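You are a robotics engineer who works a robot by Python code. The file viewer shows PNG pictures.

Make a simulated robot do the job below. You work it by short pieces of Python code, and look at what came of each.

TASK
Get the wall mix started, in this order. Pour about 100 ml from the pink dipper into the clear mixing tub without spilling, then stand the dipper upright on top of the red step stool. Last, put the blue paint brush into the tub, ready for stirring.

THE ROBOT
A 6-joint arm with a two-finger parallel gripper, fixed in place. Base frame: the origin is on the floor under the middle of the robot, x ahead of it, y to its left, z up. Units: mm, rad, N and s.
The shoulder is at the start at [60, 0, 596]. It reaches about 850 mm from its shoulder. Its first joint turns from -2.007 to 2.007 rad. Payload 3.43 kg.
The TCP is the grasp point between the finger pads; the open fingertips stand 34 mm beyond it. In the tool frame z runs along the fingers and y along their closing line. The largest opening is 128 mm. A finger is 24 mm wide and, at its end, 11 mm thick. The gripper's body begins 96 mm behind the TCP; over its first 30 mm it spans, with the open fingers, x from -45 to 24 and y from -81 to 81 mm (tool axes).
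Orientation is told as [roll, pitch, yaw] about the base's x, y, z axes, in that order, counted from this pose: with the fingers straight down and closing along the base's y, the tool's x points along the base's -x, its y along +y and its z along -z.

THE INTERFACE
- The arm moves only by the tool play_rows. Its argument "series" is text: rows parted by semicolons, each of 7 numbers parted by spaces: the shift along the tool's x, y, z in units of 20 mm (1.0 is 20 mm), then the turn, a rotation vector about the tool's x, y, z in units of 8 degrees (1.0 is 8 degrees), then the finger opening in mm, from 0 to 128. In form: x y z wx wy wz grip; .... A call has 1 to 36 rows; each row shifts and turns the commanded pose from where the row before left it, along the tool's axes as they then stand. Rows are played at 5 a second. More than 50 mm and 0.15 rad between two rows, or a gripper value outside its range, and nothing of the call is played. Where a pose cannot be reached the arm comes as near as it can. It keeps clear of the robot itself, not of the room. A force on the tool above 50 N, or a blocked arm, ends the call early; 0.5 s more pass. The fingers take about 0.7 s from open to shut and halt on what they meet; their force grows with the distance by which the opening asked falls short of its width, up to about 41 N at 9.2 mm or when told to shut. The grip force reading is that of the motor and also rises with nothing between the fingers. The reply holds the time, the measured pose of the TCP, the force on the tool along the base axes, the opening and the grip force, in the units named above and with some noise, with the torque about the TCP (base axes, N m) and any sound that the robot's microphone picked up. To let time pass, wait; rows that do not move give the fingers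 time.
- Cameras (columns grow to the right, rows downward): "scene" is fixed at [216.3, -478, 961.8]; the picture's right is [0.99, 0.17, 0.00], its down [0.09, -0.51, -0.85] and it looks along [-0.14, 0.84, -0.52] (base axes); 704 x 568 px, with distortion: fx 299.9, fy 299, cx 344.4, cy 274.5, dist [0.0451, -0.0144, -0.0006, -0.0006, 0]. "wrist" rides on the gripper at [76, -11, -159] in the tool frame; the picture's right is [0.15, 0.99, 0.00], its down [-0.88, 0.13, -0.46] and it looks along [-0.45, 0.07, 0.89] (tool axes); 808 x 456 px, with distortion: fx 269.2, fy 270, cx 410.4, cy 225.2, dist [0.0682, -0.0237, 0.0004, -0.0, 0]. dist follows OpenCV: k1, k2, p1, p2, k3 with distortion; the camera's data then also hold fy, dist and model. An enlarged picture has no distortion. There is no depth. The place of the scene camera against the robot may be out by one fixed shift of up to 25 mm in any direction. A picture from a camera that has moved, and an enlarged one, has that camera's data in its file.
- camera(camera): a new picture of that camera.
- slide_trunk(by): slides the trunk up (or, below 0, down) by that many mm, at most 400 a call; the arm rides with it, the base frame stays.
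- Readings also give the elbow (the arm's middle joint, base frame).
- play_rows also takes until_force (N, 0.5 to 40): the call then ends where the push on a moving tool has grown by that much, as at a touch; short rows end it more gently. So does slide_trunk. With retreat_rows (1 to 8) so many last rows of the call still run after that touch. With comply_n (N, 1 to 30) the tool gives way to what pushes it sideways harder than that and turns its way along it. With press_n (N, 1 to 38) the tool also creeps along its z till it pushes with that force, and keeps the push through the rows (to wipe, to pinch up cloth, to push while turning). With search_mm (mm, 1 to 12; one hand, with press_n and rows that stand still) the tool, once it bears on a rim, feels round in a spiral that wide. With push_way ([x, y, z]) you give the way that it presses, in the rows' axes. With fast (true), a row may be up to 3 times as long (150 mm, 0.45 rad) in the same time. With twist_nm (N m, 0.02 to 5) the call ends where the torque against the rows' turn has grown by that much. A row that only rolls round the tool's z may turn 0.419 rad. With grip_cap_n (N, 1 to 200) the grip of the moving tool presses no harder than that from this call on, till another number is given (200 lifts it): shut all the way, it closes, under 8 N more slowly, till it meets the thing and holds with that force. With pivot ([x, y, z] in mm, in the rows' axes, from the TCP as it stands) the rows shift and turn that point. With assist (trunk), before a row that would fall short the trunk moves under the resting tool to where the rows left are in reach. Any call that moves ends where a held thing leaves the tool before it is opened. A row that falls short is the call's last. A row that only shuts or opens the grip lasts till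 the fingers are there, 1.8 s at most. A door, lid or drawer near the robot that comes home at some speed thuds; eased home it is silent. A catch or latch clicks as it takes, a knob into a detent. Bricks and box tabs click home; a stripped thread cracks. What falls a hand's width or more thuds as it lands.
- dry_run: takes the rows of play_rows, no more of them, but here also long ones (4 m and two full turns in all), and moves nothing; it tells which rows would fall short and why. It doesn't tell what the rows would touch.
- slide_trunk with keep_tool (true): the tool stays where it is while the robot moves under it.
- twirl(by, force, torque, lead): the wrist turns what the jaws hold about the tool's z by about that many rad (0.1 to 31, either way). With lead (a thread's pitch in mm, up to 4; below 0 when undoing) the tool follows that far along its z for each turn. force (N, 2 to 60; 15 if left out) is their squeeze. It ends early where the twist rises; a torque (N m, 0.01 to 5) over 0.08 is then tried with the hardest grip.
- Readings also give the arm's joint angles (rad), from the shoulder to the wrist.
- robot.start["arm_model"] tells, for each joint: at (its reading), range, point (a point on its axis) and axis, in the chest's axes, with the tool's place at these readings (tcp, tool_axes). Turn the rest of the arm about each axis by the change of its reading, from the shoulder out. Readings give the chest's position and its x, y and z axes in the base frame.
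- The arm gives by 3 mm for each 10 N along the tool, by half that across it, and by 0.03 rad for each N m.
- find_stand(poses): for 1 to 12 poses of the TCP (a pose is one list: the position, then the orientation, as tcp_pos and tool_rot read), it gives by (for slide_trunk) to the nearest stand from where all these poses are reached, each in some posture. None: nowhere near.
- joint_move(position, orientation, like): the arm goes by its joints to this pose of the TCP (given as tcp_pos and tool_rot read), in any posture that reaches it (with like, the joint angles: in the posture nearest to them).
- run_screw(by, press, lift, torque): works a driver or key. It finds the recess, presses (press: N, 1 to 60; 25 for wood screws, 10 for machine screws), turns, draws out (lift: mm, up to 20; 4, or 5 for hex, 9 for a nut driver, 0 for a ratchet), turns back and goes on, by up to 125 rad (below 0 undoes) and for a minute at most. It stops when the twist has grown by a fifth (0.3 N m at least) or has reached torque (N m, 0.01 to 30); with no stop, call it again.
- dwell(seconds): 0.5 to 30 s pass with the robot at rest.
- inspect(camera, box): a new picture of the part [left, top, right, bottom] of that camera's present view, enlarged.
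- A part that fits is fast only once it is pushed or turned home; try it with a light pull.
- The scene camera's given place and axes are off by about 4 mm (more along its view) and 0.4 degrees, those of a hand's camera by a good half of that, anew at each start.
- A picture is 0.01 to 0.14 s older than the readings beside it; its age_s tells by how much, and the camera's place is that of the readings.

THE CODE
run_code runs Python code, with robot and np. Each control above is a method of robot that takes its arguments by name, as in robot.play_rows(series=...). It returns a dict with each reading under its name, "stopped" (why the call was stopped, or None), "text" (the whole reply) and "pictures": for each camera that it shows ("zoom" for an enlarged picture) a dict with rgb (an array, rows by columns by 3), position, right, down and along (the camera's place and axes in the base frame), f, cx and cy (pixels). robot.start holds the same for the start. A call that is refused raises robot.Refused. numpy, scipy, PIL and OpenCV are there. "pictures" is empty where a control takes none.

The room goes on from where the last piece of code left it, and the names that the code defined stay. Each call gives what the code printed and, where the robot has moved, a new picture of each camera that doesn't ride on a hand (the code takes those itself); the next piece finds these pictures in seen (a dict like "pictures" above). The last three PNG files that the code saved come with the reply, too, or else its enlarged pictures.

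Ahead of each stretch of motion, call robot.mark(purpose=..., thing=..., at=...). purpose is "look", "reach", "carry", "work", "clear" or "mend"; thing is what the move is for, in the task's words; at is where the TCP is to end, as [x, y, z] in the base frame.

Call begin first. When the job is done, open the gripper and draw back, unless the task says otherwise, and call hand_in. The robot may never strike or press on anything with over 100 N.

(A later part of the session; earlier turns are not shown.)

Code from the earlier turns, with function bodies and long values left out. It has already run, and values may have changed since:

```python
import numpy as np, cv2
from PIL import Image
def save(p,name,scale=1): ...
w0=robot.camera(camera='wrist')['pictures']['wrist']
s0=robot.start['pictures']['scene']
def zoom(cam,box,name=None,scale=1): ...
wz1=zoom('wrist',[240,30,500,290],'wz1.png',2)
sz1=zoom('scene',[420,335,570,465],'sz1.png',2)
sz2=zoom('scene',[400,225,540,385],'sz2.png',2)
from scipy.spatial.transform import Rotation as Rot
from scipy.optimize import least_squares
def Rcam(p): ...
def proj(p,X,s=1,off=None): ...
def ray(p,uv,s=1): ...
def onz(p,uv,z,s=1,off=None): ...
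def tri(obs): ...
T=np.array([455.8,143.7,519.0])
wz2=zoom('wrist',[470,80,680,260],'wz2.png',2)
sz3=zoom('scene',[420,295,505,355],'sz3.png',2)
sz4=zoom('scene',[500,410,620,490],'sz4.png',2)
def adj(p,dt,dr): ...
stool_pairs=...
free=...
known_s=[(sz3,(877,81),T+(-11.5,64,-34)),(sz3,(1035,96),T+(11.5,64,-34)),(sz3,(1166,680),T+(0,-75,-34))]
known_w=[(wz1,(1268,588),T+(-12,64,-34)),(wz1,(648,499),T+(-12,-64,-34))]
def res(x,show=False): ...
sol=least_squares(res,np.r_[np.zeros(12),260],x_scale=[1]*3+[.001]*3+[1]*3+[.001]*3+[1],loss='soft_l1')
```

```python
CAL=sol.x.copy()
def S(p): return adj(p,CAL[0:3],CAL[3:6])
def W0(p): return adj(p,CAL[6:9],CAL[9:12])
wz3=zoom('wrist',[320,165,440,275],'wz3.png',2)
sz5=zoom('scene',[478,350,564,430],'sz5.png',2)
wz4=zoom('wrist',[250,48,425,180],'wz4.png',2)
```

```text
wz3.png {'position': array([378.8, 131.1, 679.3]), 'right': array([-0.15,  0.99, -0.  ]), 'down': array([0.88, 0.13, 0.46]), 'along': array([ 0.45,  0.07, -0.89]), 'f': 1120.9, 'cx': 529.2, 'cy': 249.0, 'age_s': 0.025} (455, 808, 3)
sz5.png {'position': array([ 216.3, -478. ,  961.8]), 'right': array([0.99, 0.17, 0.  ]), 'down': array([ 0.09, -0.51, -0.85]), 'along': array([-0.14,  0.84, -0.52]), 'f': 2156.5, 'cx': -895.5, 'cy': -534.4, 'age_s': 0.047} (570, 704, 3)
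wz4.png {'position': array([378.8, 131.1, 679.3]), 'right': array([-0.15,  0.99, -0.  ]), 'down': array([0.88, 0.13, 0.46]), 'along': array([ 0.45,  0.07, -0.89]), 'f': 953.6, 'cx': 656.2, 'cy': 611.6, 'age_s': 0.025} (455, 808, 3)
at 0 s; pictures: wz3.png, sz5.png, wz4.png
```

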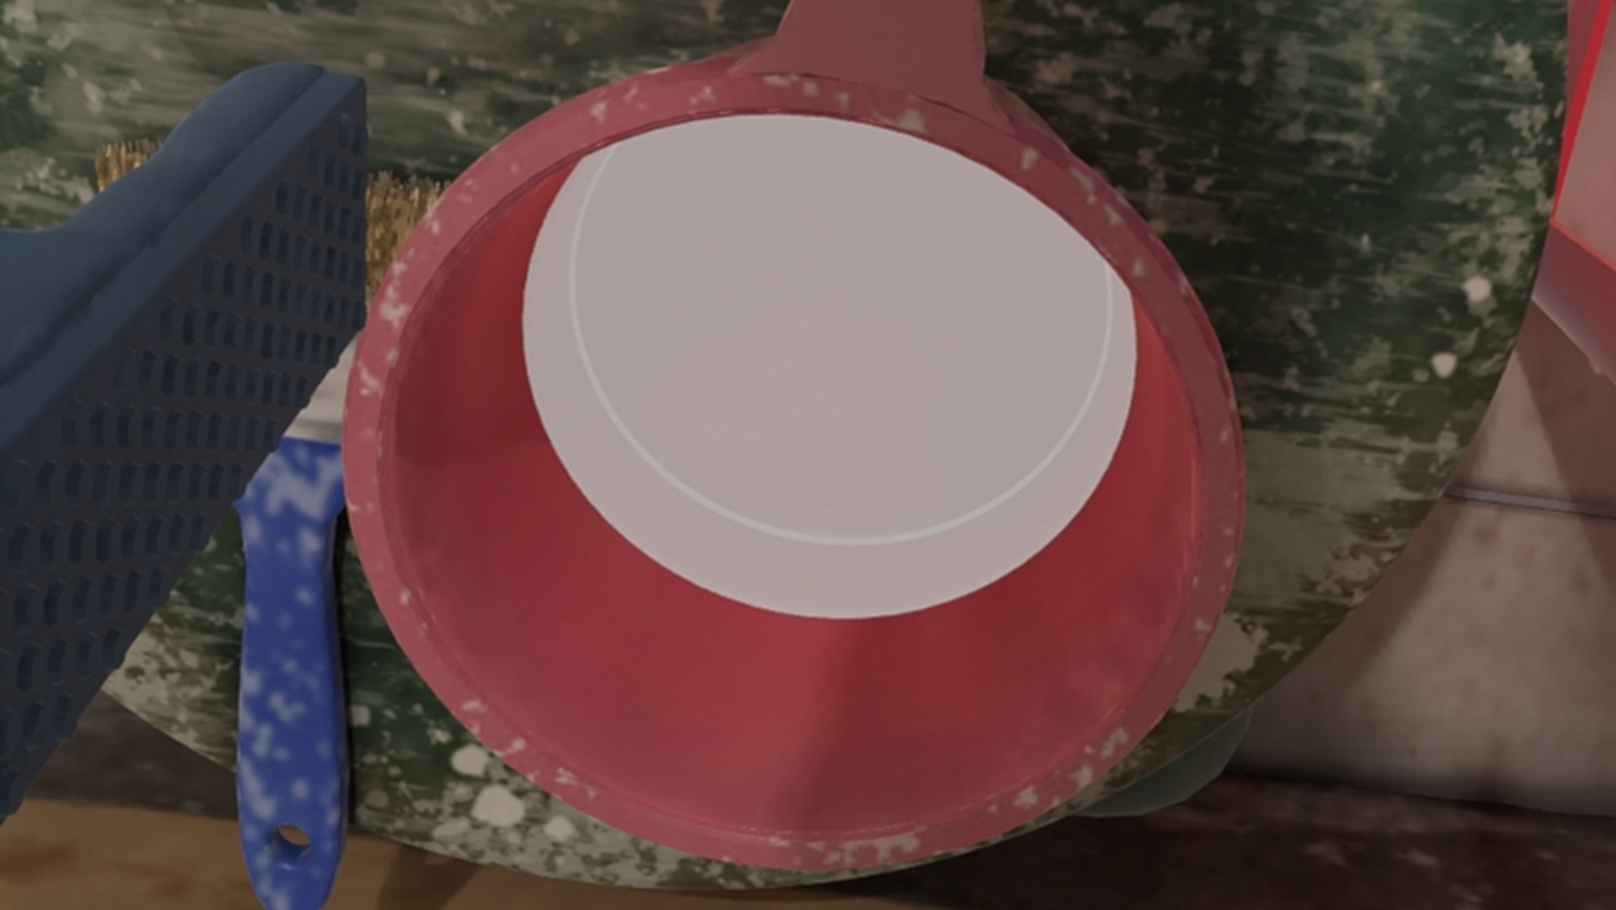

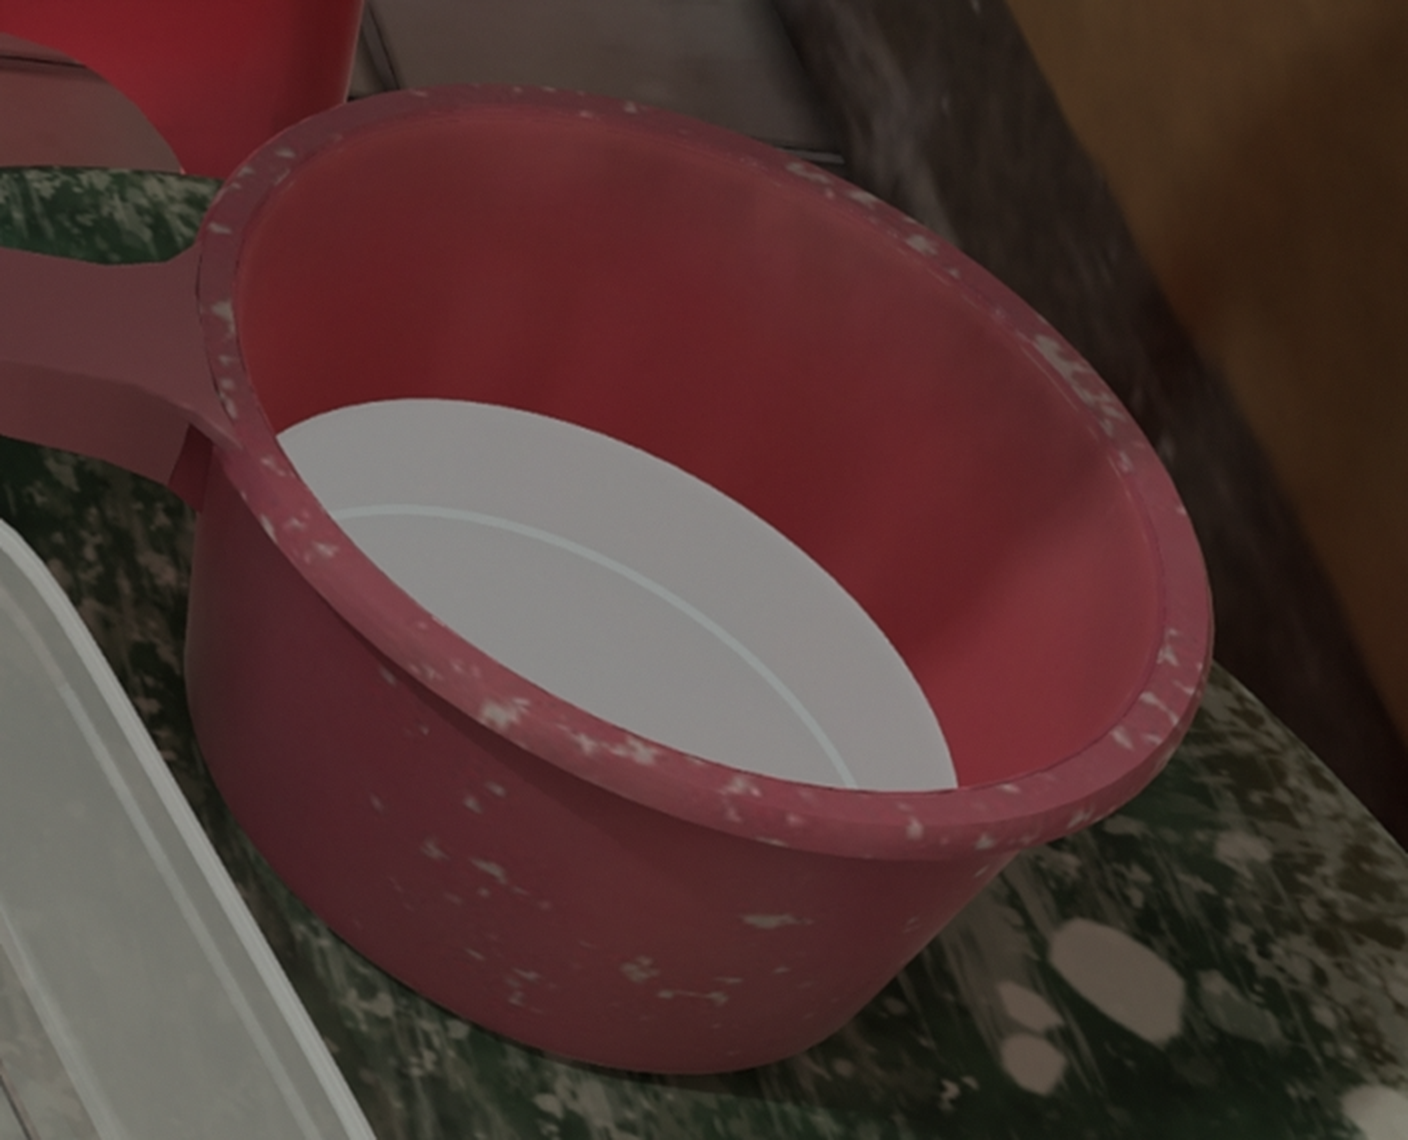

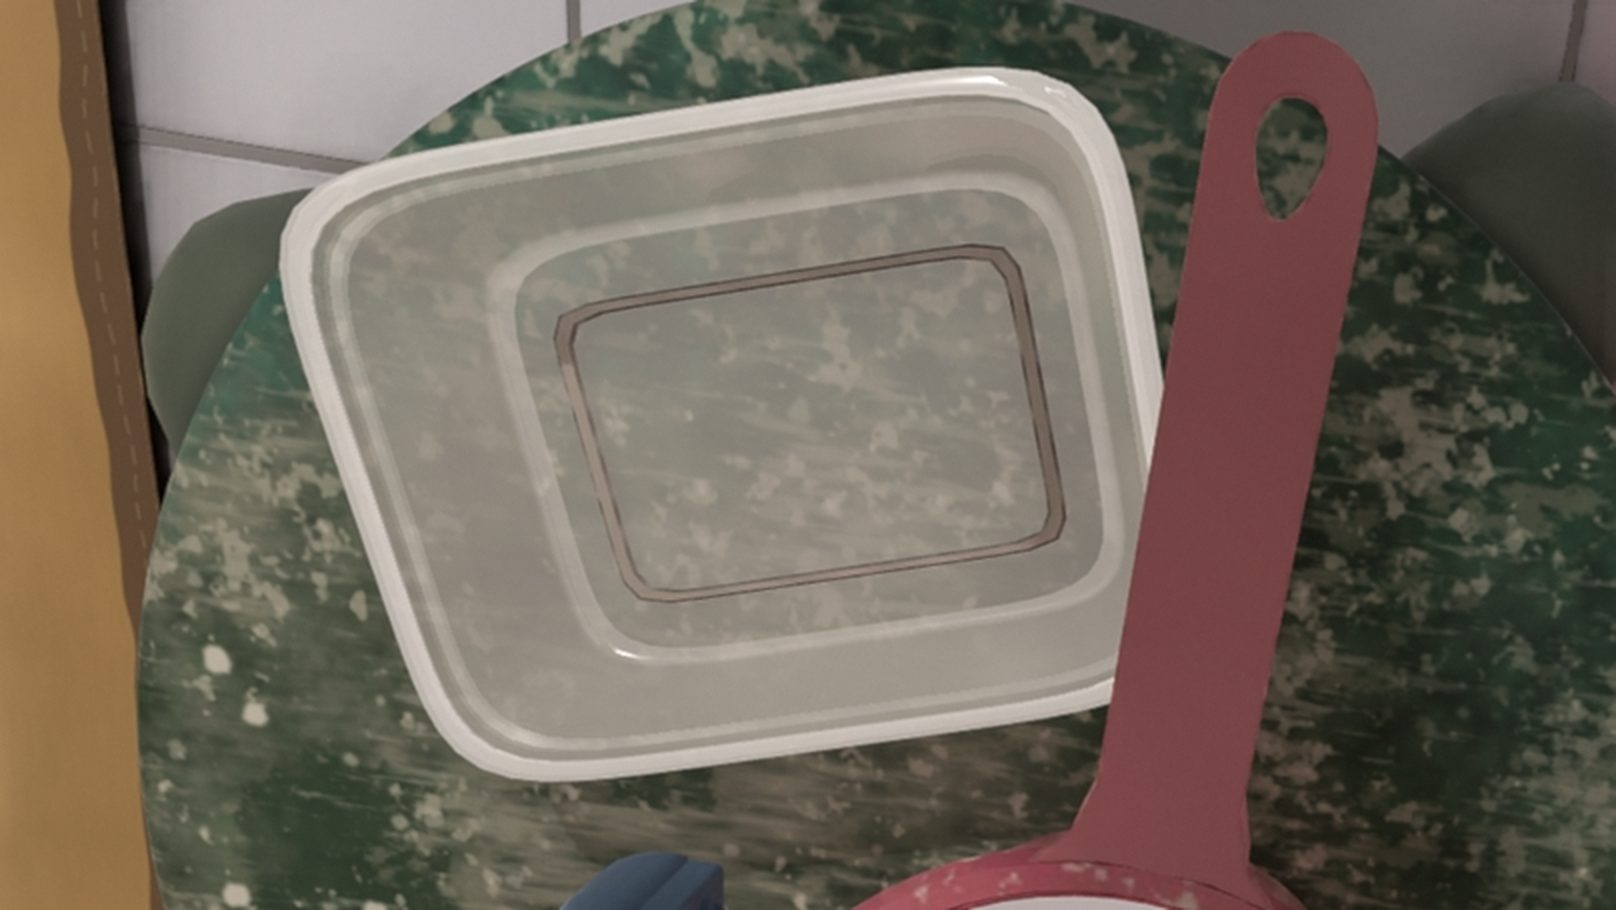

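```python
def T2(pw,a,ps,b): 
    X,e=tri([(W0(pw),a,2,None),(S(ps),b,2,None)]); return X,round(e[0]*2,2)
print('table spots')
for a,b in [((498,805),(983,460)),((471,760),(932,484)),((559,828),(968,388))]: print(T2(wz3,a,sz4,b))
print('rim spots')
for a,b in [((908,121),(224,312)),((1028,158),(222,229)),((1139,267),(286,154)),((393,311),(503,712)),((368,383),(638,750)),((404,596),(914,829)),((514,745),(1122,738)),((1027,797),(919,243)),((599,108),(266,525))]: print(T2(wz3,a,sz5,b))
print('tub foot corners')
for a,b in [((1003,257),(236,653)),((1052,534),(413,636)),((642,592),(570,951))]: print(T2(wz4,a,sz1,b))
def whitecont(p,seed):
    im=np.asarray(p['rgb']).astype(np.float32); im=cv2.resize(im,None,fx=2,fy=2,interpolation=cv2.INTER_CUBIC)
    g=cv2.GaussianBlur(im[...,1],(0,0),1); v=g[seed[1],seed[0]]
    m=(g>v*0.68).astype(np.uint8); m=cv2.morphologyEx(m,cv2.MORPH_OPEN,np.ones((9,9),np.uint8))
    n,l=cv2.connectedComponents(m); m=(l==l[seed[1],seed[0]]).astype(np.uint8)
    c=max(cv2.findContours(m,cv2.RETR_EXTERNAL,cv2.CHAIN_APPROX_NONE)[0],key=len)[:,0,:]
    return c.astype(float)
cw=whitecont(wz3,(830,350)); cs=whitecont(sz5,(600,620))
def side(c,a,b): a=np.array(a,float);b=np.array(b,float);d=(b-a)/np.linalg.norm(b-a); return (c-a)@np.array([-d[1],d[0]])
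sw=side(cw,(585,155),(1132,295)); ss=side(cs,(277,435),(958,789))
liq_w=cw[sw>15][::6]; rim_w=cw[sw<-10][::6]; liq_s=cs[ss<-15][::6]; rim_s=cs[ss>15][::6]
def fitcirc(sets,x0,fix=None):
    def f(x):
        x=x.copy()
        if fix: 
            for k,v in fix.items(): x[k]=v
        return np.concatenate([np.linalg.norm(onz(p,uv,x[2],2)[:,:2]-x[:2],axis=1)-x[3] for p,uv in sets])
    s=least_squares(f,np.array(x0,float),loss='soft_l1',f_scale=0.3); return s.x,np.std(s.fun)
print('liquid',fitcirc([(W0(wz3),liq_w),(S(sz5),liq_s)],[560,130,230,65]))
rw2=np.r_[rim_w,[(381,450),(395,560),(470,688),(600,785),(800,840),(1000,792),(1150,672),(1203,500),(1180,370),(440,262)]]
rs2=np.r_[rim_s,[(235,270),(300,172),(450,108),(600,117),(800,182),(1000,330),(1120,470),(1163,590),(1130,710)]]
print('rim in',fitcirc([(W0(wz3),rw2),(S(sz5),rs2)],[560,130,290,75]))
ro_w=[(343,450),(372,590),(480,740),(640,838),(800,868),(1000,835),(1170,708),(1245,500),(1205,310),(1100,175),(600,86),(445,190)]
ro_s=[(205,215),(300,122),(480,84),(700,118),(900,212),(1100,380),(1190,520),(1213,620)]
print('rim out',fitcirc([(W0(wz3),ro_w),(S(sz5),ro_s)],[560,130,290,75]))
b_w=[(608,155),(572,280),(600,395),(700,497),(850,542),(1000,497),(1080,405),(1110,300)]
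b_s=[(340,516),(410,510),(500,524),(600,560),(700,620),(800,710),(850,780)]
print('liq bottom',fitcirc([(W0(wz3),b_w),(S(sz5),b_s)],[560,130,210,60]))
```

```text
table spots
(array([730.02,  36.15, 198.47]), np.float64(0.82))
(array([717.12,  28.87, 198.4 ]), np.float64(0.86))
(array([734.08,  52.18, 199.36]), np.float64(1.14))
rim spots
(array([499.56, 122.08, 303.51]), np.float64(0.53))
(array([503.53, 143.42, 303.24]), np.float64(0.12))
(array([520.58, 165.8 , 302.93]), np.float64(0.23))
(array([534.99,  37.46, 309.17]), np.float64(19.75))
(array([552.56,  32.85, 309.06]), np.float64(14.41))
(array([602.24,  36.42, 295.8 ]), np.float64(16.81))
(array([638.25,  58.57, 296.88]), np.float64(7.85))
(array([635.19, 161.88, 303.5 ]), np.float64(1.0))
(array([499.22,  70.52, 307.07]), np.float64(9.28))
tub foot corners
(array([391.24,  62.41, 200.43]), np.float64(0.08))
(array([447.58,  78.18, 199.81]), np.float64(1.19))
(array([475.46, -18.23, 199.77]), np.float64(0.62))
liquid (array([577.6 , 109.62, 229.66,  66.29]), np.float64(0.3203128999643167))
rim in (array([577.39, 109.6 , 301.79,  75.65]), np.float64(0.499404112317937))
rim out (array([577.14, 109.8 , 301.09,  84.88]), np.float64(0.5019695330684064))
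liq bottom (array([577.44, 109.48, 201.89,  61.13]), np.float64(0.3737769332759429))
at 0 s; pictures: none, as the robot has not moved
```

```python
def rrect_sd(P,x):
    cx,cy,a,hl,hw,r=x; c,s=np.cos(a),np.sin(a); d=P[:,:2]-[cx,cy]
    q=np.abs(np.c_[d@[c,s],d@[-s,c]])-[hl-r,hw-r]
    return np.linalg.norm(np.maximum(q,0),axis=1)+np.minimum(q.max(1),0)-r
def fitrr(sets,x0):
    f=lambda x:np.concatenate([rrect_sd(onz(p,uv,x[6],2),x[:6]) for p,uv in sets])
    s=least_squares(f,np.array(x0,float)); return s.x,np.std(s.fun)
to_w=[(280,250),(300,203),(380,161),(600,121),(800,88),(970,67),(1060,82),(1110,135),(1140,270),(1160,370),(1100,706),(900,736),(700,766),(550,781),(470,762),(425,705),(370,545),(310,370)]
to_s=[(147,495),(165,460),(300,438),(440,428),(490,445),(560,550),(650,690),(740,850),(758,910)]
ti_w=[(311,270),(335,215),(400,184),(600,148),(800,115),(970,92),(1050,110),(1090,160),(1120,320),(1100,683),(900,713),(700,743),(560,759),(485,742),(440,685),(385,530),(330,360)]
ti_s=[(167,505),(190,472),(300,458),(430,447),(480,470),(545,565),(630,705),(720,860),(735,905),(700,941),(550,960),(420,972),(365,948),(290,810),(210,635)]
print('out',fitrr([(W0(wz4),to_w),(S(sz1),to_s)],[433,20,1.85,90,60,20,265]))
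print('in',fitrr([(W0(wz4),ti_w),(S(sz1),ti_s)],[433,20,1.85,90,60,20,265]))
tb_w=[(505,300),(530,258),(600,235),(800,203),(960,180),(1030,195),(1065,240),(1090,380),(1110,520),(1085,585),(1000,612),(800,640),(650,657),(595,625),(550,490)]
tb_s=[(230,612),(320,602),(410,596),(450,615),(500,710),(560,830),(610,930)]
print('bot',fitrr([(W0(wz4),tb_w),(S(sz1),tb_s)],[433,20,1.85,70,45,20,203]))
print('handle left',onz(W0(wz4),[(1210,120),(1180,300),(1143,500),(1110,700),(1097,780),(1072,832)],303,2))
print('handle right',onz(W0(wz4),[(1378,140),(1345,310),(1305,510),(1265,710),(1247,800),(1250,865)],303,2))
print('handle tip',onz(W0(wz4),[(1300,31)],303,2))
print('stool',onz(S(sz3),[(240,149),(950,219),(1110,310),(1288,815),(1170,900),(320,795),(157,690),(118,215),(655,490)],231,2))
print('brush',onz(S(sz4),[(160,368),(268,738),(348,398),(463,740),(490,420),(620,765),(720,574),(720,665),(1000,603),(1000,725),(1180,632),(1200,760),(1343,735)],210,2))
sz6=zoom('scene',[425,345,500,395],'sz6.png',2)
print('wall',onz(S(s0),[(627,560),(598,490),(510,312)],0),onz(W0(w0),[(100,425),(400,477),(1250,556),(1420,578)],0,2))
```

```text
out (array([432.99,  21.78,   1.86,  85.3 ,  60.74,  24.17, 254.27]), np.float64(0.6278513527955033))
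in (array([432.54,  21.02,   1.86,  79.78,  55.73,  22.26, 253.42]), np.float64(1.1596195214548917))
bot (array([433.19,  21.82,   1.85,  64.98,  44.88,  17.31, 199.93]), np.float64(0.6649949695485157))
handle left [[362.77 110.41 303.  ]
 [390.87 108.53 303.  ]
 [424.85 105.59 303.  ]
 [461.92 103.13 303.  ]
 [477.74 102.12 303.  ]
 [488.83  98.18 303.  ]]
handle right [[361.52 139.11 303.  ]
 [388.19 137.56 303.  ]
 [422.2  135.37 303.  ]
 [459.43 132.98 303.  ]
 [477.36 131.83 303.  ]
 [490.32 134.14 303.  ]]
handle tip [[347.81 123.69 303.  ]]
stool [[411.1  536.07 231.  ]
 [573.68 534.91 231.  ]
 [602.85 504.68 231.  ]
 [600.29 337.38 231.  ]
 [571.05 308.31 231.  ]
 [408.14 311.15 231.  ]
 [377.76 337.68 231.  ]
 [380.46 504.3  231.  ]
 [489.92 421.34 231.  ]]
brush [[560.06  20.83 210.  ]
 [558.45 -54.98 210.  ]
 [596.95  20.38 210.  ]
 [595.54 -49.14 210.  ]
 [624.51  20.19 210.  ]
 [623.64 -49.09 210.  ]
 [658.18  -6.4  210.  ]
 [650.59 -25.66 210.  ]
 [710.83  -3.41 210.  ]
 [699.35 -28.95 210.  ]
 [743.23  -3.72 210.  ]
 [734.16 -29.66 210.  ]
 [763.94 -20.02 210.  ]]
sz6.png {'position': array([ 216.3, -478. ,  961.8]), 'right': array([0.99, 0.17, 0.  ]), 'down': array([ 0.09, -0.51, -0.85]), 'along': array([-0.14,  0.84, -0.52]), 'f': 2857.0, 'cx': -761.7, 'cy': -619.5, 'age_s': 0.047} (570, 704, 3)
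wall [[ 824.29 -117.11   -0.  ]
 [ 835.09   33.02    0.  ]
 [ 834.53  824.11    0.  ]] [[ 823.15 -765.25    0.  ]
 [ 849.23 -398.2     0.  ]
 [ 802.84  847.06    0.  ]
 [ 802.37 1112.74    0.  ]]
at 0 s; pictures: sz6.png
```

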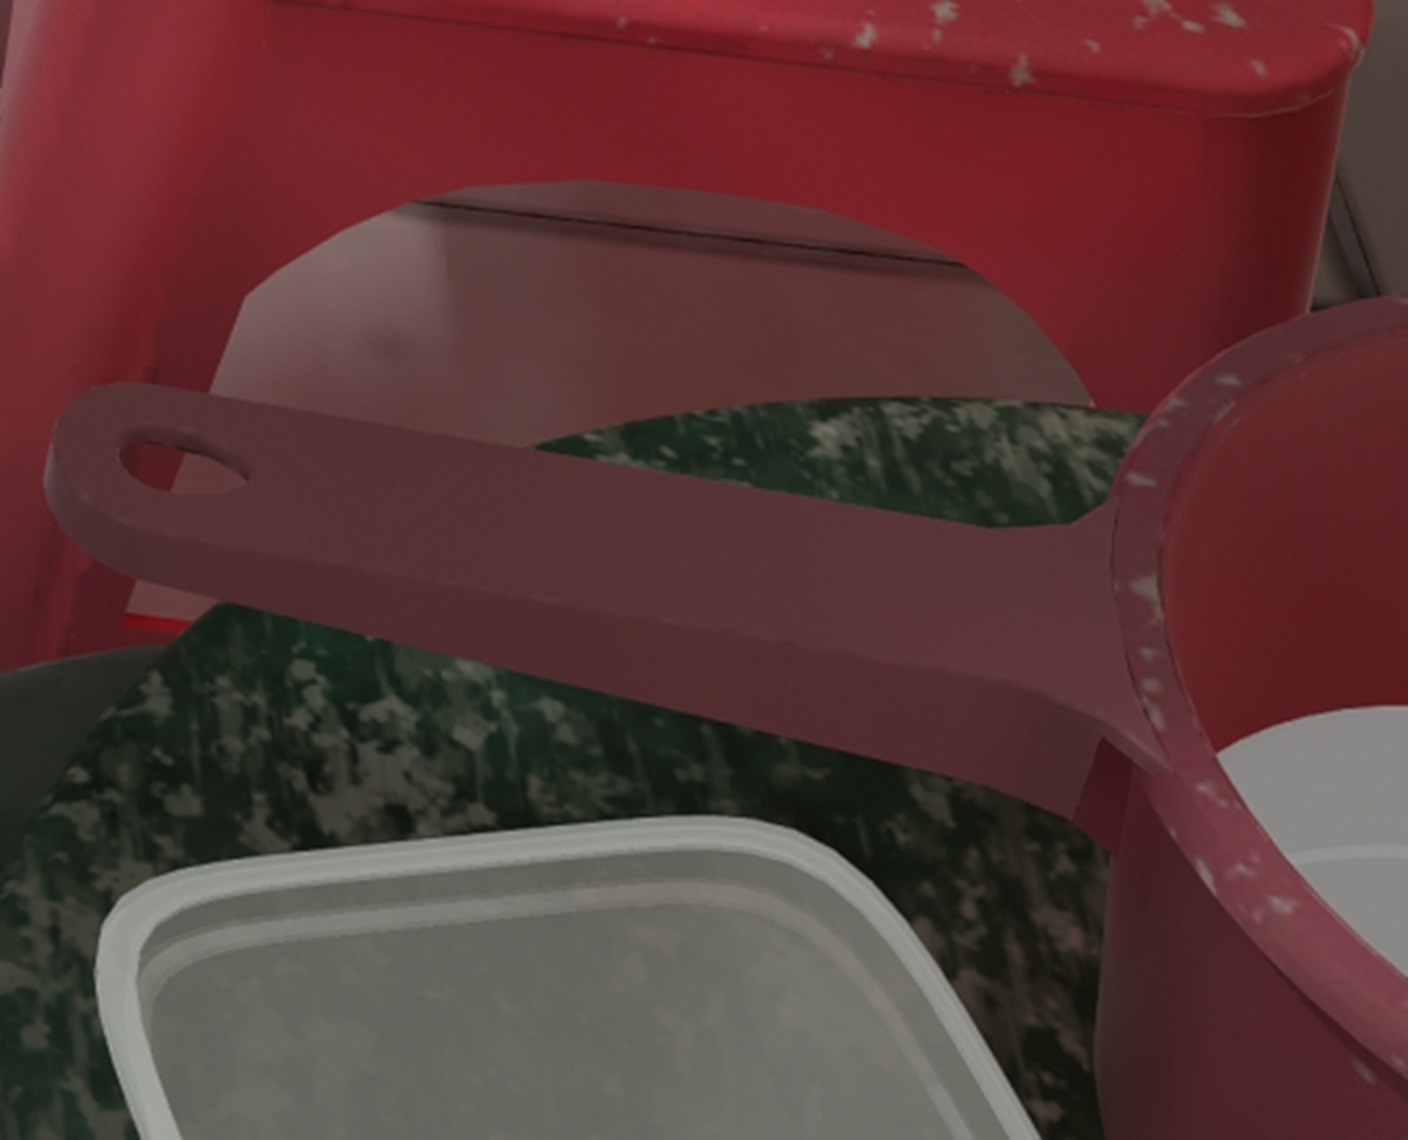

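```python
AM=robot.start['arm_model']
Q0=np.array(AM['at']); PTS=np.array(AM['point']); AX=np.array(AM['axis']); RNG=np.array(AM['range'])
R0=np.diag([-1.,1,-1])
def fk(q,chest=np.array([-0.5,0,595.5]),allp=False):
    R=np.eye(3); t=np.zeros(3); pts=[]
    for i in range(7):
        pts.append(R@PTS[i]+t+chest)
        if i==2: continue
        Ri=Rot.from_rotvec(AX[i]/np.linalg.norm(AX[i])*(q[i]-Q0[i])).as_matrix()
        t=t+R@(PTS[i]-Ri@PTS[i]); R=R@Ri
    p=R@np.array(AM['tcp'])+t+chest; Rt=R@R0
    return (p,Rt,np.array(pts)) if allp else (p,Rt)
IDX=[0,1,3,4,5,6]
def ik(p,R,q,chest=np.array([-0.5,0,595.5])):
    def f(x):
        qq=np.zeros(7); qq[IDX]=x; a,B=fk(qq,chest)
        return np.r_[a-p,200*Rot.from_matrix(B@R.T).as_rotvec()]
    x0=np.clip(np.array(q)[IDX],RNG[IDX,0]+1e-4,RNG[IDX,1]-1e-4)
    s=least_squares(f,x0,bounds=(RNG[IDX,0],RNG[IDX,1])); qq=np.zeros(7); qq[IDX]=s.x
    return qq,np.linalg.norm(s.fun)
def rpy2R(r): return Rot.from_euler('xyz',r).as_matrix()@R0
def R2rpy(R): return Rot.from_matrix(R@R0.T).as_euler('xyz')
D=np.deg2rad
Rz=lambda a:Rot.from_rotvec([0,0,D(a)]).as_matrix()
Ry=lambda a:Rot.from_rotvec([0,D(a),0]).as_matrix()
def tiltR(dirdeg,ang): return Rot.from_rotvec(np.array([-np.sin(D(dirdeg)),np.cos(D(dirdeg)),0])*D(ang)).as_matrix()
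# handle side face
def onplane(p,uv,P0,n,s=2):
    d=ray(p,uv,s); pos=np.array(p['position']); return pos+d*(((np.array(P0)-pos)@n)/(d@n))[:,None]
print(onplane(S(sz6),[(990,678),(970,778),(760,640),(740,725),(500,598),(485,665),(200,548),(190,595)],[461.9,103.1,300],np.array([np.sin(D(4)),np.cos(D(4)),0])))
# liquid model; dipper frame: origin rim centre, x away from handle
RT,RB,HH=76.0,62.3,101.0
g=np.arange(-76,76.1,0.5); zz=np.arange(-HH+.25,0,0.5)
def vol(tilt,level=None):
    t=D(tilt); r=RT+(RT-RB)*zz/HH
    if level is None: level=-RT*np.sin(t)
    x0=np.clip((zz*np.cos(t)-level)/max(np.sin(t),1e-9)/r,-1,1)
    return np.sum(r*r*(np.arccos(x0)-x0*np.sqrt(1-x0*x0)))*0.5/1000
print('V0',vol(0,229.7-302.7))
print([(t,round(vol(t))) for t in range(40,66,2)])
```

```text
[[474.24 102.24 303.38]
 [475.95 102.12 282.97]
 [443.8  104.37 302.83]
 [444.53 104.31 285.26]
 [408.82 106.81 302.01]
 [409.19 106.79 288.09]
 [367.6  109.69 301.35]
 [367.68 109.69 291.52]]
V0 362.65291443368454
[(40, 544), (42, 494), (44, 447), (46, 403), (48, 362), (50, 324), (52, 289), (54, 256), (56, 225), (58, 197), (60, 171), (62, 146), (64, 123)]
at 0 s; pictures: none, as the robot has not moved
```

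```python
DC=np.array([577.4,109.6,303.0]); DYAW=-4.0
PHI=45
G_p=np.array([-135.5,0,-2.5]); G_R=Ry(-PHI)@R0      # tool in dipper frame
print(G_R)
def dip2tool(c,Rd): return c+Rd@G_p, Rd@G_R
def dipR(yaw,tilt): return Rz(yaw)@Ry(tilt)
ss_=lambda t:(lambda u:u*u*u*(10-15*u+6*u*u))(np.clip(t,0,1))
sm=lambda t:(lambda u:u*u*(3-2*u))(np.clip(t,0,1))
def slerp(A,B,s): return A@Rot.from_rotvec(Rot.from_matrix(A.T@B).as_rotvec()*s).as_matrix()
def bez(P,s):
    P=[np.array(p,float) for p in P]
    while len(P)>1: P=[a*(1-s)+b*s for a,b in zip(P[:-1],P[1:])]
    return P[0]
CMD=[np.array(robot.start['tcp_pos'],float),rpy2R(robot.start['tool_rot'])]
LAST=robot.start
def rows(path,start=None):
    p,R=start or CMD; out=[]
    for (p2,R2,g) in path:
        d=R.T@(p2-p)/20; w=np.rad2deg(Rot.from_matrix(R.T@R2).as_rotvec())/8
        out.append(' '.join('%.5f'%v for v in np.r_[d,w])+' %.1f'%g); p,R=p2,R2
    return '; '.join(out)
def play(path,quiet=False,**kw):
    global LAST
    r=robot.play_rows(series=rows(path),**kw); LAST=r
    if r['stopped']: CMD[:]=[np.array(r['tcp_pos'],float),rpy2R(r['tool_rot'])]
    else: CMD[:]=[path[-1][0].copy(),path[-1][1].copy()]
    if not quiet:
        print(r['text']); print('err',np.array(r['tcp_pos'])-path[-1][0],np.rad2deg(Rot.from_matrix(rpy2R(r['tool_rot'])@path[-1][1].T).as_rotvec()))
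    return r
def sim(path,q,every=2):
    for i,(p,R,g) in enumerate(path):
        q2,e=ik(p,R,q); 
        if i%every==0 or i==len(path)-1 or e>1: print(i,p,q2[IDX],'dq %.2f'%np.abs(q2-q).max(),'e %.1f'%e,'wrist',fk(q2,allp=True)[2][5])
        q=q2
    return q
gp,gR=dip2tool(DC,dipR(DYAW,0)); pre=gp+np.array([-14,1,48])
N=20
reach=[(bez([CMD[0],CMD[0]+[-25,0,-50],pre+[-14,1,50],pre],sm((i+1)/N)),slerp(CMD[1],gR,sm((i+1)/N)),128-(128-62)*sm((i+1)/N*1.3)) for i in range(N)]
q=sim(reach,Q0); q=sim([(gp,gR,0)],q)
TUB=np.array([433,21.6,255.]); PY=-42
LIP=np.array([76.,0,0])
for lip,yaw,t in [((653,104,340),-4,0),((600,80,380),-14,3),((520,55,365),-30,15),((450,40,335),-40,30),((418,35,320),PY,42),((418,35,310),PY,55)]:
    Rd=dipR(yaw,t); q=sim([(*dip2tool(np.array(lip)-Rd@LIP,Rd),0)],q)
for c,yaw,t in [((400,130,400),-35,20),((450,280,390),-15,0),((490,423,337),10,0)]:
    q=sim([(*dip2tool(np.array(c),dipR(yaw,t)),0)],q)
print(robot.dry_run(series=rows(reach+[(gp,gR,62)]))['text'])
print('platform',onz(S(s0),[(360,300),(347,372),(255,360)],450))
```

```text
[[-0.71  0.    0.71]
 [ 0.    1.    0.  ]
 [-0.71  0.   -0.71]]
0 [455.26 143.7  517.91] [-0.35  0.33  1.67 -0.    1.13  0.35] dq 0.01 e 0.0 wrist [453.73 143.75 768.9 ]
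2 [451.34 143.46 509.67] [-0.36  0.3   1.75 -0.02  1.05  0.38] dq 0.05 e 0.0 wrist [439.28 143.91 760.38]
4 [444.78 142.21 494.22] [-0.38  0.25  1.88 -0.06  0.9   0.43] dq 0.08 e 0.0 wrist [413.98 143.46 743.32]
6 [437.17 139.3  472.77] [-0.41  0.2   2.04 -0.15  0.7   0.54] dq 0.10 e 0.0 wrist [382.03 141.76 717.63]
8 [430.18 134.82 447.24] [-0.45  0.18  2.21 -0.35  0.48  0.76] dq 0.13 e 0.0 wrist [347.9  138.9  684.34]
10 [425.25 129.67 420.26] [-0.49  0.2   2.36 -0.88  0.3   1.34] dq 0.36 e 0.0 wrist [315.81 135.65 646.06]
12 [423.18 125.06 394.73] [-0.53  0.28  2.46 -1.83  0.31  2.34] dq 0.48 e 0.0 wrist [289.1  133.07 606.77]
14 [423.82 121.94 373.28] [-0.56  0.38  2.52 -2.27  0.49  2.84] dq 0.19 e 0.0 wrist [269.6  131.84 571.07]
16 [426.01 120.46 357.83] [-0.59  0.49  2.54 -2.37  0.64  3.  ] dq 0.06 e 2.3 wrist [258.98 134.21 545.11]
17 [427.13 120.19 352.75] [-0.61  0.52  2.53 -2.35  0.68  3.  ] dq 0.03 e 6.2 wrist [258.04 138.33 538.43]
18 [427.93 120.08 349.59] [-0.62  0.54  2.52 -2.34  0.7   3.  ] dq 0.02 e 8.7 wrist [257.61 140.92 534.18]
19 [428.23 120.05 348.5 ] [-0.62  0.54  2.52 -2.34  0.7   3.  ] dq 0.01 e 9.5 wrist [257.48 141.82 532.69]
0 [442.23 119.05 300.5 ] [-0.6   0.74  2.38 -2.35  0.73  3.  ] dq 0.19 e 19.9 wrist [279.31 151.25 490.09]
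0 [442.02 118.75 337.5 ] [-0.59  0.6   2.46 -2.37  0.7   3.  ] dq 0.14 e 10.5 wrist [271.91 141.54 521.95]
0 [394.94 131.13 388.57] [-0.78  0.36  2.54 -1.84  0.64  2.79] dq 0.53 e 0.0 wrist [231.88 171.81 575.01]
0 [342.52 157.47 417.33] [-0.9   0.21  2.4  -0.92  0.67  2.2 ] dq 0.92 e 0.0 wrist [233.75 220.3  634.64]
0 [308.73 158.54 438.58] [-0.79  0.08  2.35 -0.4   0.73  1.79] dq 0.52 e 0.0 wrist [258.9  200.39 681.  ]
0 [299.95 141.29 459.66] [-0.58 -0.01  2.34 -0.07  0.8   1.36] dq 0.43 e 0.0 wrist [290.13 150.17 710.31]
0 [326.33 117.54 481.82] [-0.29  0.06  2.18  0.18  1.    0.92] dq 0.44 e 0.0 wrist [358.65  88.45 729.02]
0 [295.   203.52 443.99] [-1.06  0.17  2.29 -0.6   0.83  2.11] dq 1.20 e 0.0 wrist [208.03 264.45 671.43]
0 [319.12 315.07 387.5 ] [-1.33  0.62  2.04 -1.12  0.9   2.51] dq 0.52 e 0.0 wrist [147.6  361.06 564.89]
0 [356.56 399.47 334.5 ] [-1.25  0.8   1.94 -1.62  0.67  2.56] dq 0.50 e 0.0 wrist [181.68 368.66 511.89]
would fall short: row 18, 21 (row 18: joint 3, 6 at its end (1 is at the shoulder); short by 6.0 mm and 0.035 rad; another posture of the arm reaches the last pose; with assist the robot looks for a place from which the rows are in reach)
platform [[147.44 187.26 450.  ]
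 [151.48 -68.61 450.  ]
 [-50.66 -68.41 450.  ]]
at 0 s; pictures: scene
```

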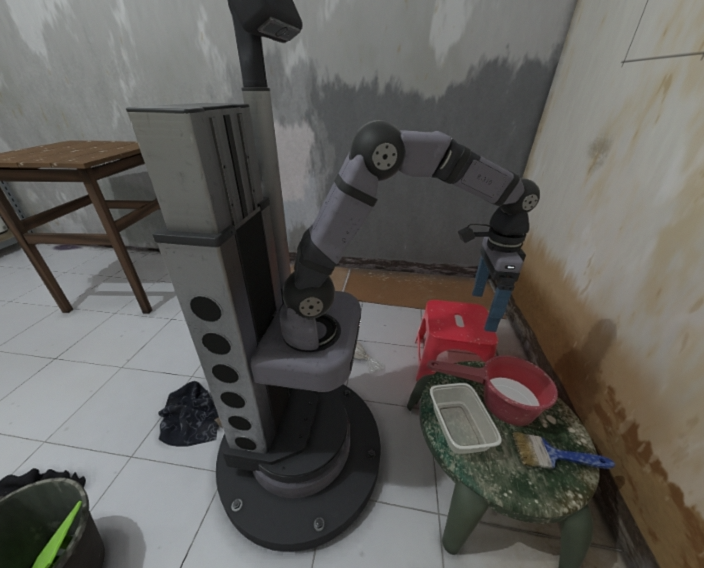

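```python
for PHI in (10,20):
    print('PHI',PHI)
    G_p=np.array([-102-12/np.cos(D(PHI))-19*np.tan(D(PHI)),0,-1.0]); G_R=Ry(-PHI)@R0
    gp,gR=dip2tool(DC,dipR(DYAW,0))
    q=sim([(gp+[0,0,60],gR,0),(gp,gR,0)],Q0)
    for lip,yaw,t in [((653,104,340),-4,0),((600,80,380),-14,3),((520,55,365),-35,15),((450,40,335),-48,30),((420,38,320),-52,42),((420,38,310),-52,55)]:
        Rd=dipR(yaw,t); q=sim([(*dip2tool(np.array(lip)-Rd@LIP,Rd),0)],q)
    for c,yaw,t in [((400,130,400),-45,20),((450,280,390),-20,0),((490,423,337),0,0)]:
        q=sim([(*dip2tool(np.array(c),dipR(yaw,t)),0)],q)
```

```text
PHI 10
0 [460.15 117.8  362.  ] [-0.33  0.51  2.03 -0.15  0.45  0.53] dq 0.69 e 0.0 wrist [416.57 120.85 609.17]
1 [460.15 117.8  302.  ] [-0.33  0.67  2.01 -0.23  0.3   0.61] dq 0.16 e 0.0 wrist [416.57 120.85 549.17]
0 [459.94 117.5  339.  ] [-0.33  0.57  2.03 -0.18  0.39  0.55] dq 0.10 e 0.0 wrist [416.36 120.55 586.17]
0 [412.42 126.77 389.13] [-0.39  0.37  2.13 -0.14  0.55  0.75] dq 0.20 e 0.0 wrist [382.65 134.2  638.25]
0 [366.66 162.37 414.12] [-0.43  0.33  2.08  0.11  0.78  0.97] dq 0.25 e 0.0 wrist [384.5  149.89 664.18]
0 [337.51 164.93 430.9 ] [-0.29  0.3   2.11  0.4   0.93  0.86] dq 0.29 e 0.0 wrist [394.9  101.21 666.8 ]
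0 [331.04 151.86 448.76] [-0.13  0.33  2.09  0.54  1.1   0.7 ] dq 0.17 e 0.0 wrist [412.88  47.12 661.67]
0 [351.15 126.12 467.96] [0.03 0.48 1.91 0.59 1.36 0.57] dq 0.27 e 0.0 wrist [460.38 -13.68 645.52]
0 [321.66 208.34 439.26] [-0.55  0.24  2.12  0.23  0.84  1.17] dq 0.61 e 0.0 wrist [352.42 177.6  686.46]
0 [339.55 320.2  389.  ] [-0.95  0.53  1.87 -0.26  0.72  1.49] dq 0.49 e 0.0 wrist [298.51 335.16 636.17]
0 [372.46 423.   336.  ] [-1.    0.88  1.41 -0.21  0.76  1.15] dq 0.45 e 0.0 wrist [328.78 423.02 583.17]
PHI 20
0 [456.01 118.09 362.  ] [-0.38  0.45  2.2  -0.71  0.23  1.12] dq 0.91 e 0.0 wrist [370.28 124.1  597.83]
1 [456.01 118.09 302.  ] [-0.38  0.64  2.18 -1.51  0.15  1.94] dq 0.82 e 0.0 wrist [370.27 124.11 537.82]
0 [455.8  117.79 339.  ] [-0.38  0.52  2.2  -0.95  0.18  1.36] dq 0.57 e 0.0 wrist [370.06 123.81 574.83]
0 [408.4  127.77 389.35] [-0.48  0.31  2.28 -0.55  0.38  1.22] dq 0.40 e 0.0 wrist [337.1  145.57 629.35]
0 [363.37 164.67 415.2 ] [-0.56  0.27  2.16 -0.13  0.68  1.27] dq 0.42 e 0.0 wrist [345.38 177.29 665.23]
0 [335.11 167.6  432.98] [-0.42  0.23  2.16  0.23  0.82  1.1 ] dq 0.36 e 0.0 wrist [364.22 135.29 680.18]
0 [329.14 154.29 451.53] [-0.24  0.23  2.14  0.42  0.98  0.87] dq 0.22 e 0.0 wrist [386.98  80.28 684.29]
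0 [349.69 128.   471.36] [-0.04  0.36  1.98  0.51  1.24  0.67] dq 0.26 e 0.0 wrist [438.28  14.62 677.02]
0 [318.9  211.1  440.68] [-0.68  0.2   2.15 -0.    0.79  1.47] dq 0.80 e 0.0 wrist [318.84 211.19 691.68]
0 [335.65 321.62 389.  ] [-1.06  0.53  1.91 -0.54  0.72  1.83] dq 0.54 e 0.0 wrist [254.89 351.04 624.82]
0 [368.31 423.   336.  ] [-1.09  0.84  1.54 -0.52  0.66  1.48] dq 0.37 e 0.0 wrist [282.37 423.02 571.83]
at 0 s; pictures: none, as the robot has not moved
```

```python
PHI=10
G_p=np.array([-102-12/np.cos(D(PHI))-19*np.tan(D(PHI)),0,-1.0]); G_R=Ry(-PHI)@R0
gp,gR=dip2tool(DC,dipR(DYAW,0)); pre=gp-gR[:,2]*58
N=10
reach=[(bez([CMD[0],pre-gR[:,2]*60,pre],sm((i+1)/N)),slerp(CMD[1],gR,sm((i+1)/N)),128-(128-60)*min(1,(i+1)/7)) for i in range(N)]
robot.mark(purpose='reach',thing='pink dipper',at=[float(v) for v in gp])
r=play(reach)
w1=robot.camera(camera='wrist')['pictures']['wrist']
def draw(p,curves,name,s=2,gain=1.0):
    im=cv2.resize(np.clip(np.asarray(p['rgb'])*gain,0,255).astype(np.uint8),None,fx=s,fy=s,interpolation=cv2.INTER_CUBIC)
    for X,col in curves:
        for u in proj(p,X,s):
            if np.all(np.abs(u)<5000): cv2.circle(im,(int(round(u[0])),int(round(u[1]))),2,col,-1)
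    Image.fromarray(im).save(name)
th=np.linspace(0,2*np.pi,72,endpoint=False)
circ=lambda r,z:np.c_[r*np.cos(th),r*np.sin(th),np.full(len(th),z)]
hx=np.arange(-215,-100,5.); HAND=np.r_[np.c_[hx,hx*0+14.8,hx*0],np.c_[hx,hx*0-14.8,hx*0]]
def rrect(hl,hw,r,z,c=(433,21.6),a=106.5):
    P=[]
    for k,(sx,sy) in enumerate([(1,1),(-1,1),(-1,-1),(1,-1)]):
        for t in np.linspace(0,90,6): P.append([sx*(hl-r)+r*np.cos(D(t+90*k)),sy*(hw-r)+r*np.sin(D(t+90*k)),0])
    P=np.array(P+[P[0]]); s=np.r_[0,np.cumsum(np.linalg.norm(np.diff(P,axis=0),axis=1))]; u=np.arange(0,s[-1],5)
    P=np.stack([np.interp(u,s,P[:,i]) for i in range(3)],1)
    return P@Rz(a).T+[c[0],c[1],z]
TUBRIM=rrect(85.3,60.7,24,255)
Rd=dipR(DYAW,0)
draw(w1,[(HAND@Rd.T+DC,(0,255,0)),(circ(76,0)@Rd.T+DC,(0,255,0)),(TUBRIM,(255,255,0))],'w1.png')
print({k:v for k,v in w1.items() if k!='rgb'})
sz7=zoom('scene',[425,300,560,420],'sz7.png',2)
```

```text
clock: 2.4
tcp_pos: [452.2, 119.7, 359.7]
tool_rot: [0.002, -0.173, -0.07]
contact_force: [0.9, -0.6, 0.2]
ft_torque: [0.0, 0.01, -0.04]
gripper_width: 59.8
grasp_force: 0.0
joint angles: [-0.337, 0.497, 0.0, 2.056, -0.161, 0.433, 0.548]
elbow: [223.8, 55.4, 844.6]
joints allow a turn about the tool's z of: [2.443, -3.491]
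trunk travel left (down, up): [-276.0, 714.0]
chest position: [-0.9, -0.3, 596.1]
chest axes: [[1.0, 0.0, 0.0], [0.0, 1.0, 0.0], [0.0, 0.0, 1.0]]
err [2.1  1.2  0.58] [0.12 0.08 0.01]
{'position': array([348.4, 114.1, 504.5]), 'right': array([-0.07,  1.  , -0.02]), 'down': array([0.8 , 0.07, 0.6 ]), 'along': array([ 0.6 ,  0.02, -0.8 ]), 'f': 269.2, 'cx': 410.4, 'cy': 225.2, 'fy': 270.0, 'dist': array([ 0.07, -0.02,  0.  , -0.  ,  0.  ]), 'model': 'radial', 'age_s': 0.046}
sz7.png {'position': array([ 216.3, -478. ,  961.8]), 'right': array([0.99, 0.17, 0.  ]), 'down': array([ 0.09, -0.51, -0.85]), 'along': array([-0.14,  0.84, -0.52]), 'f': 1433.2, 'cx': -345.1, 'cy': -120.4, 'age_s': 0.035} (570, 704, 3)
at 2 s; pictures: scene, w1.png, sz7.png
```

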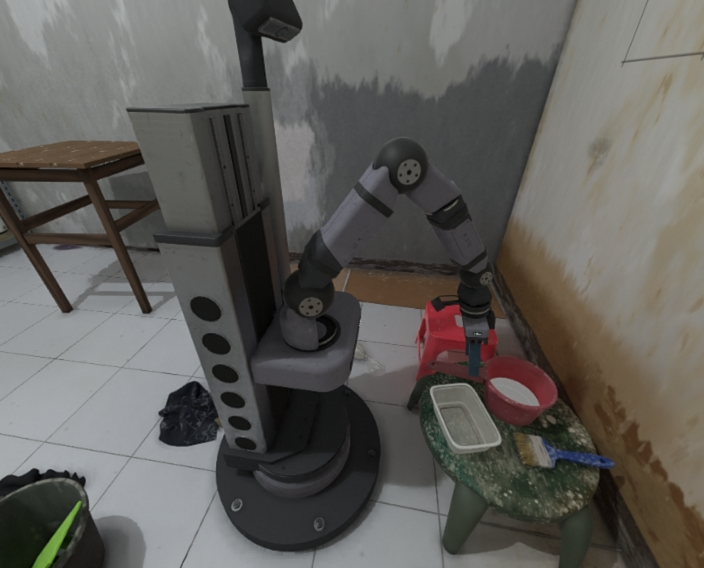

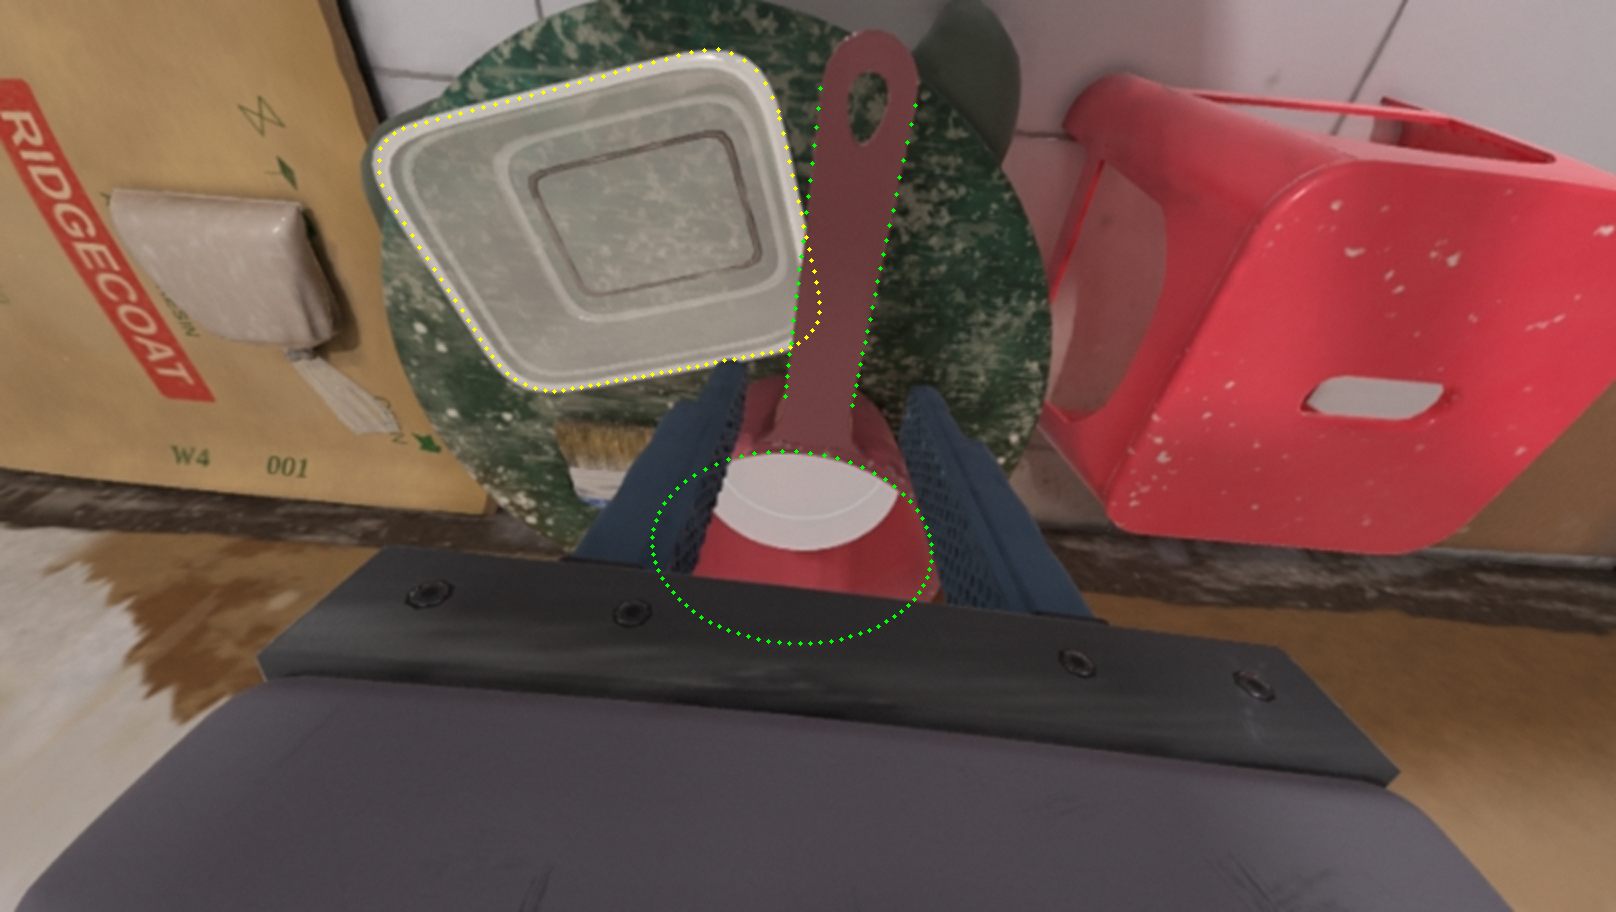

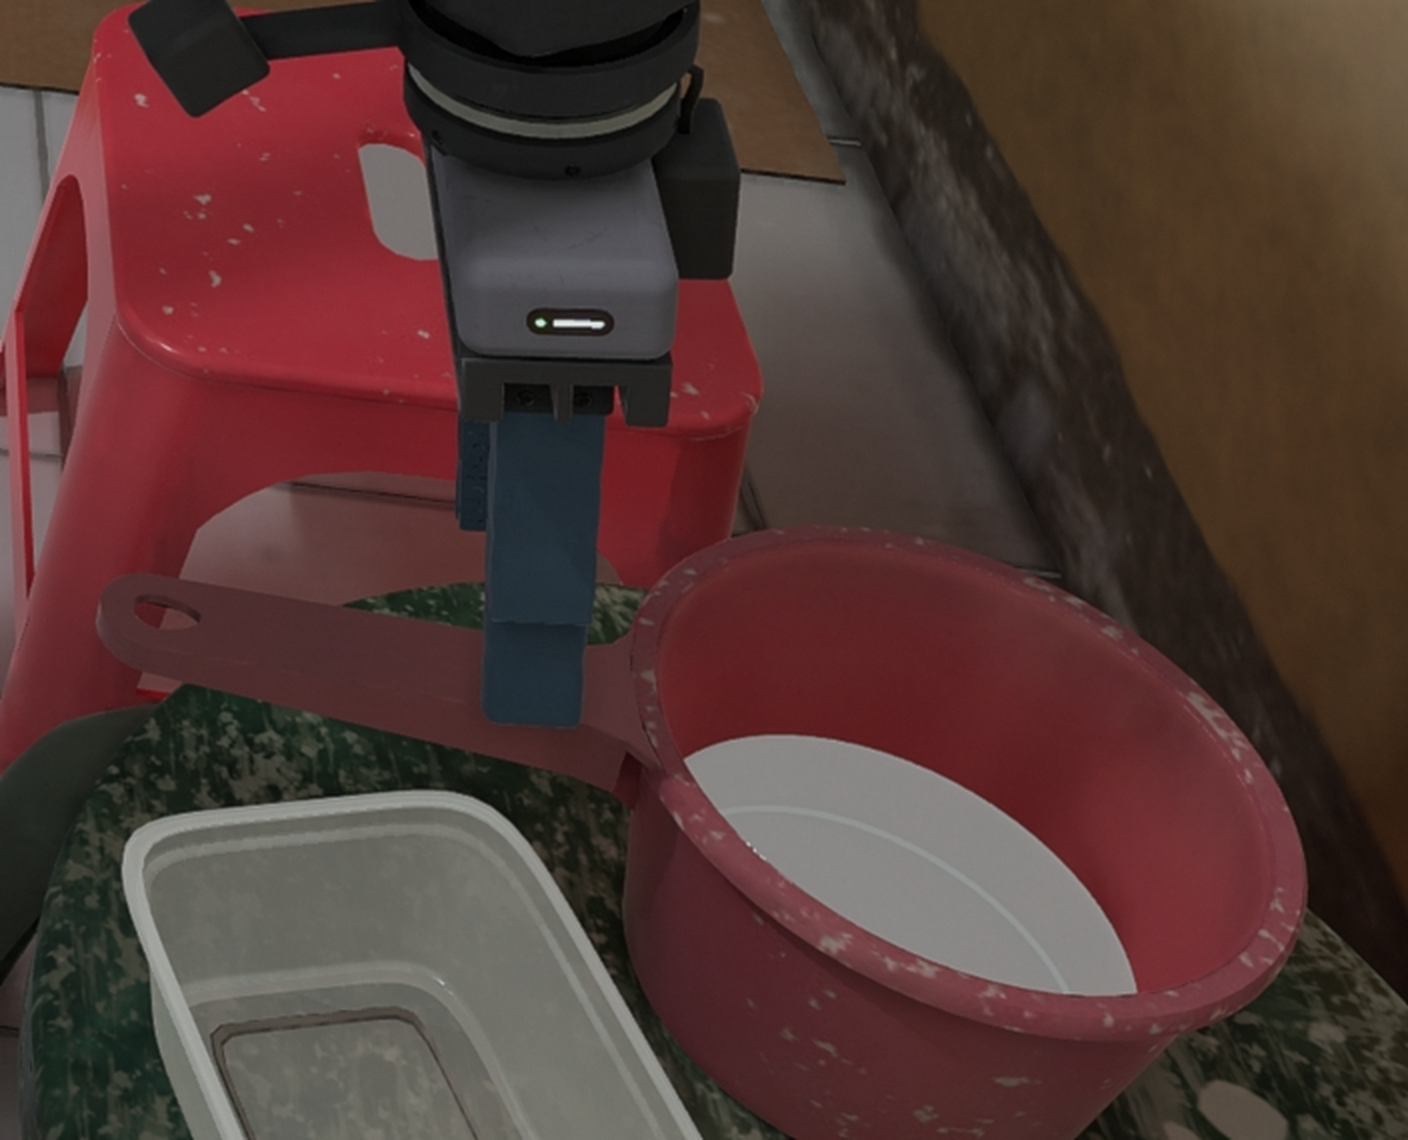

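```python
c=robot.camera(camera='wrist'); print(c['text'],list(c.keys()))
r=robot.dwell(seconds=1.5); print(r['text']); print(r['contact_force'],r['ft_torque'],r['tcp_pos']); TARE=r
```

```text
taken ['stopped', 'text', 'taken', 'pictures']
clock: 3.9
tcp_pos: [452.3, 119.7, 360.1]
tool_rot: [0.002, -0.173, -0.07]
contact_force: [0.7, 0.7, -0.5]
mean force: [-0.14, 0.02, 0.08]
ft_torque: [0.0, -0.05, 0.01]
gripper_width: 59.8
grasp_force: 0.1
joint angles: [-0.337, 0.497, 0.0, 2.056, -0.161, 0.433, 0.548]
elbow: [223.8, 55.4, 844.6]
trunk travel left (down, up): [-276.0, 714.0]
chest position: [-0.9, -0.3, 596.1]
chest axes: [[1.0, 0.0, 0.0], [0.0, 1.0, 0.0], [0.0, 0.0, 1.0]]
[0.7, 0.7, -0.5] [0.0, -0.05, 0.01] [452.3, 119.7, 360.1]
at 4 s; pictures: scene
```

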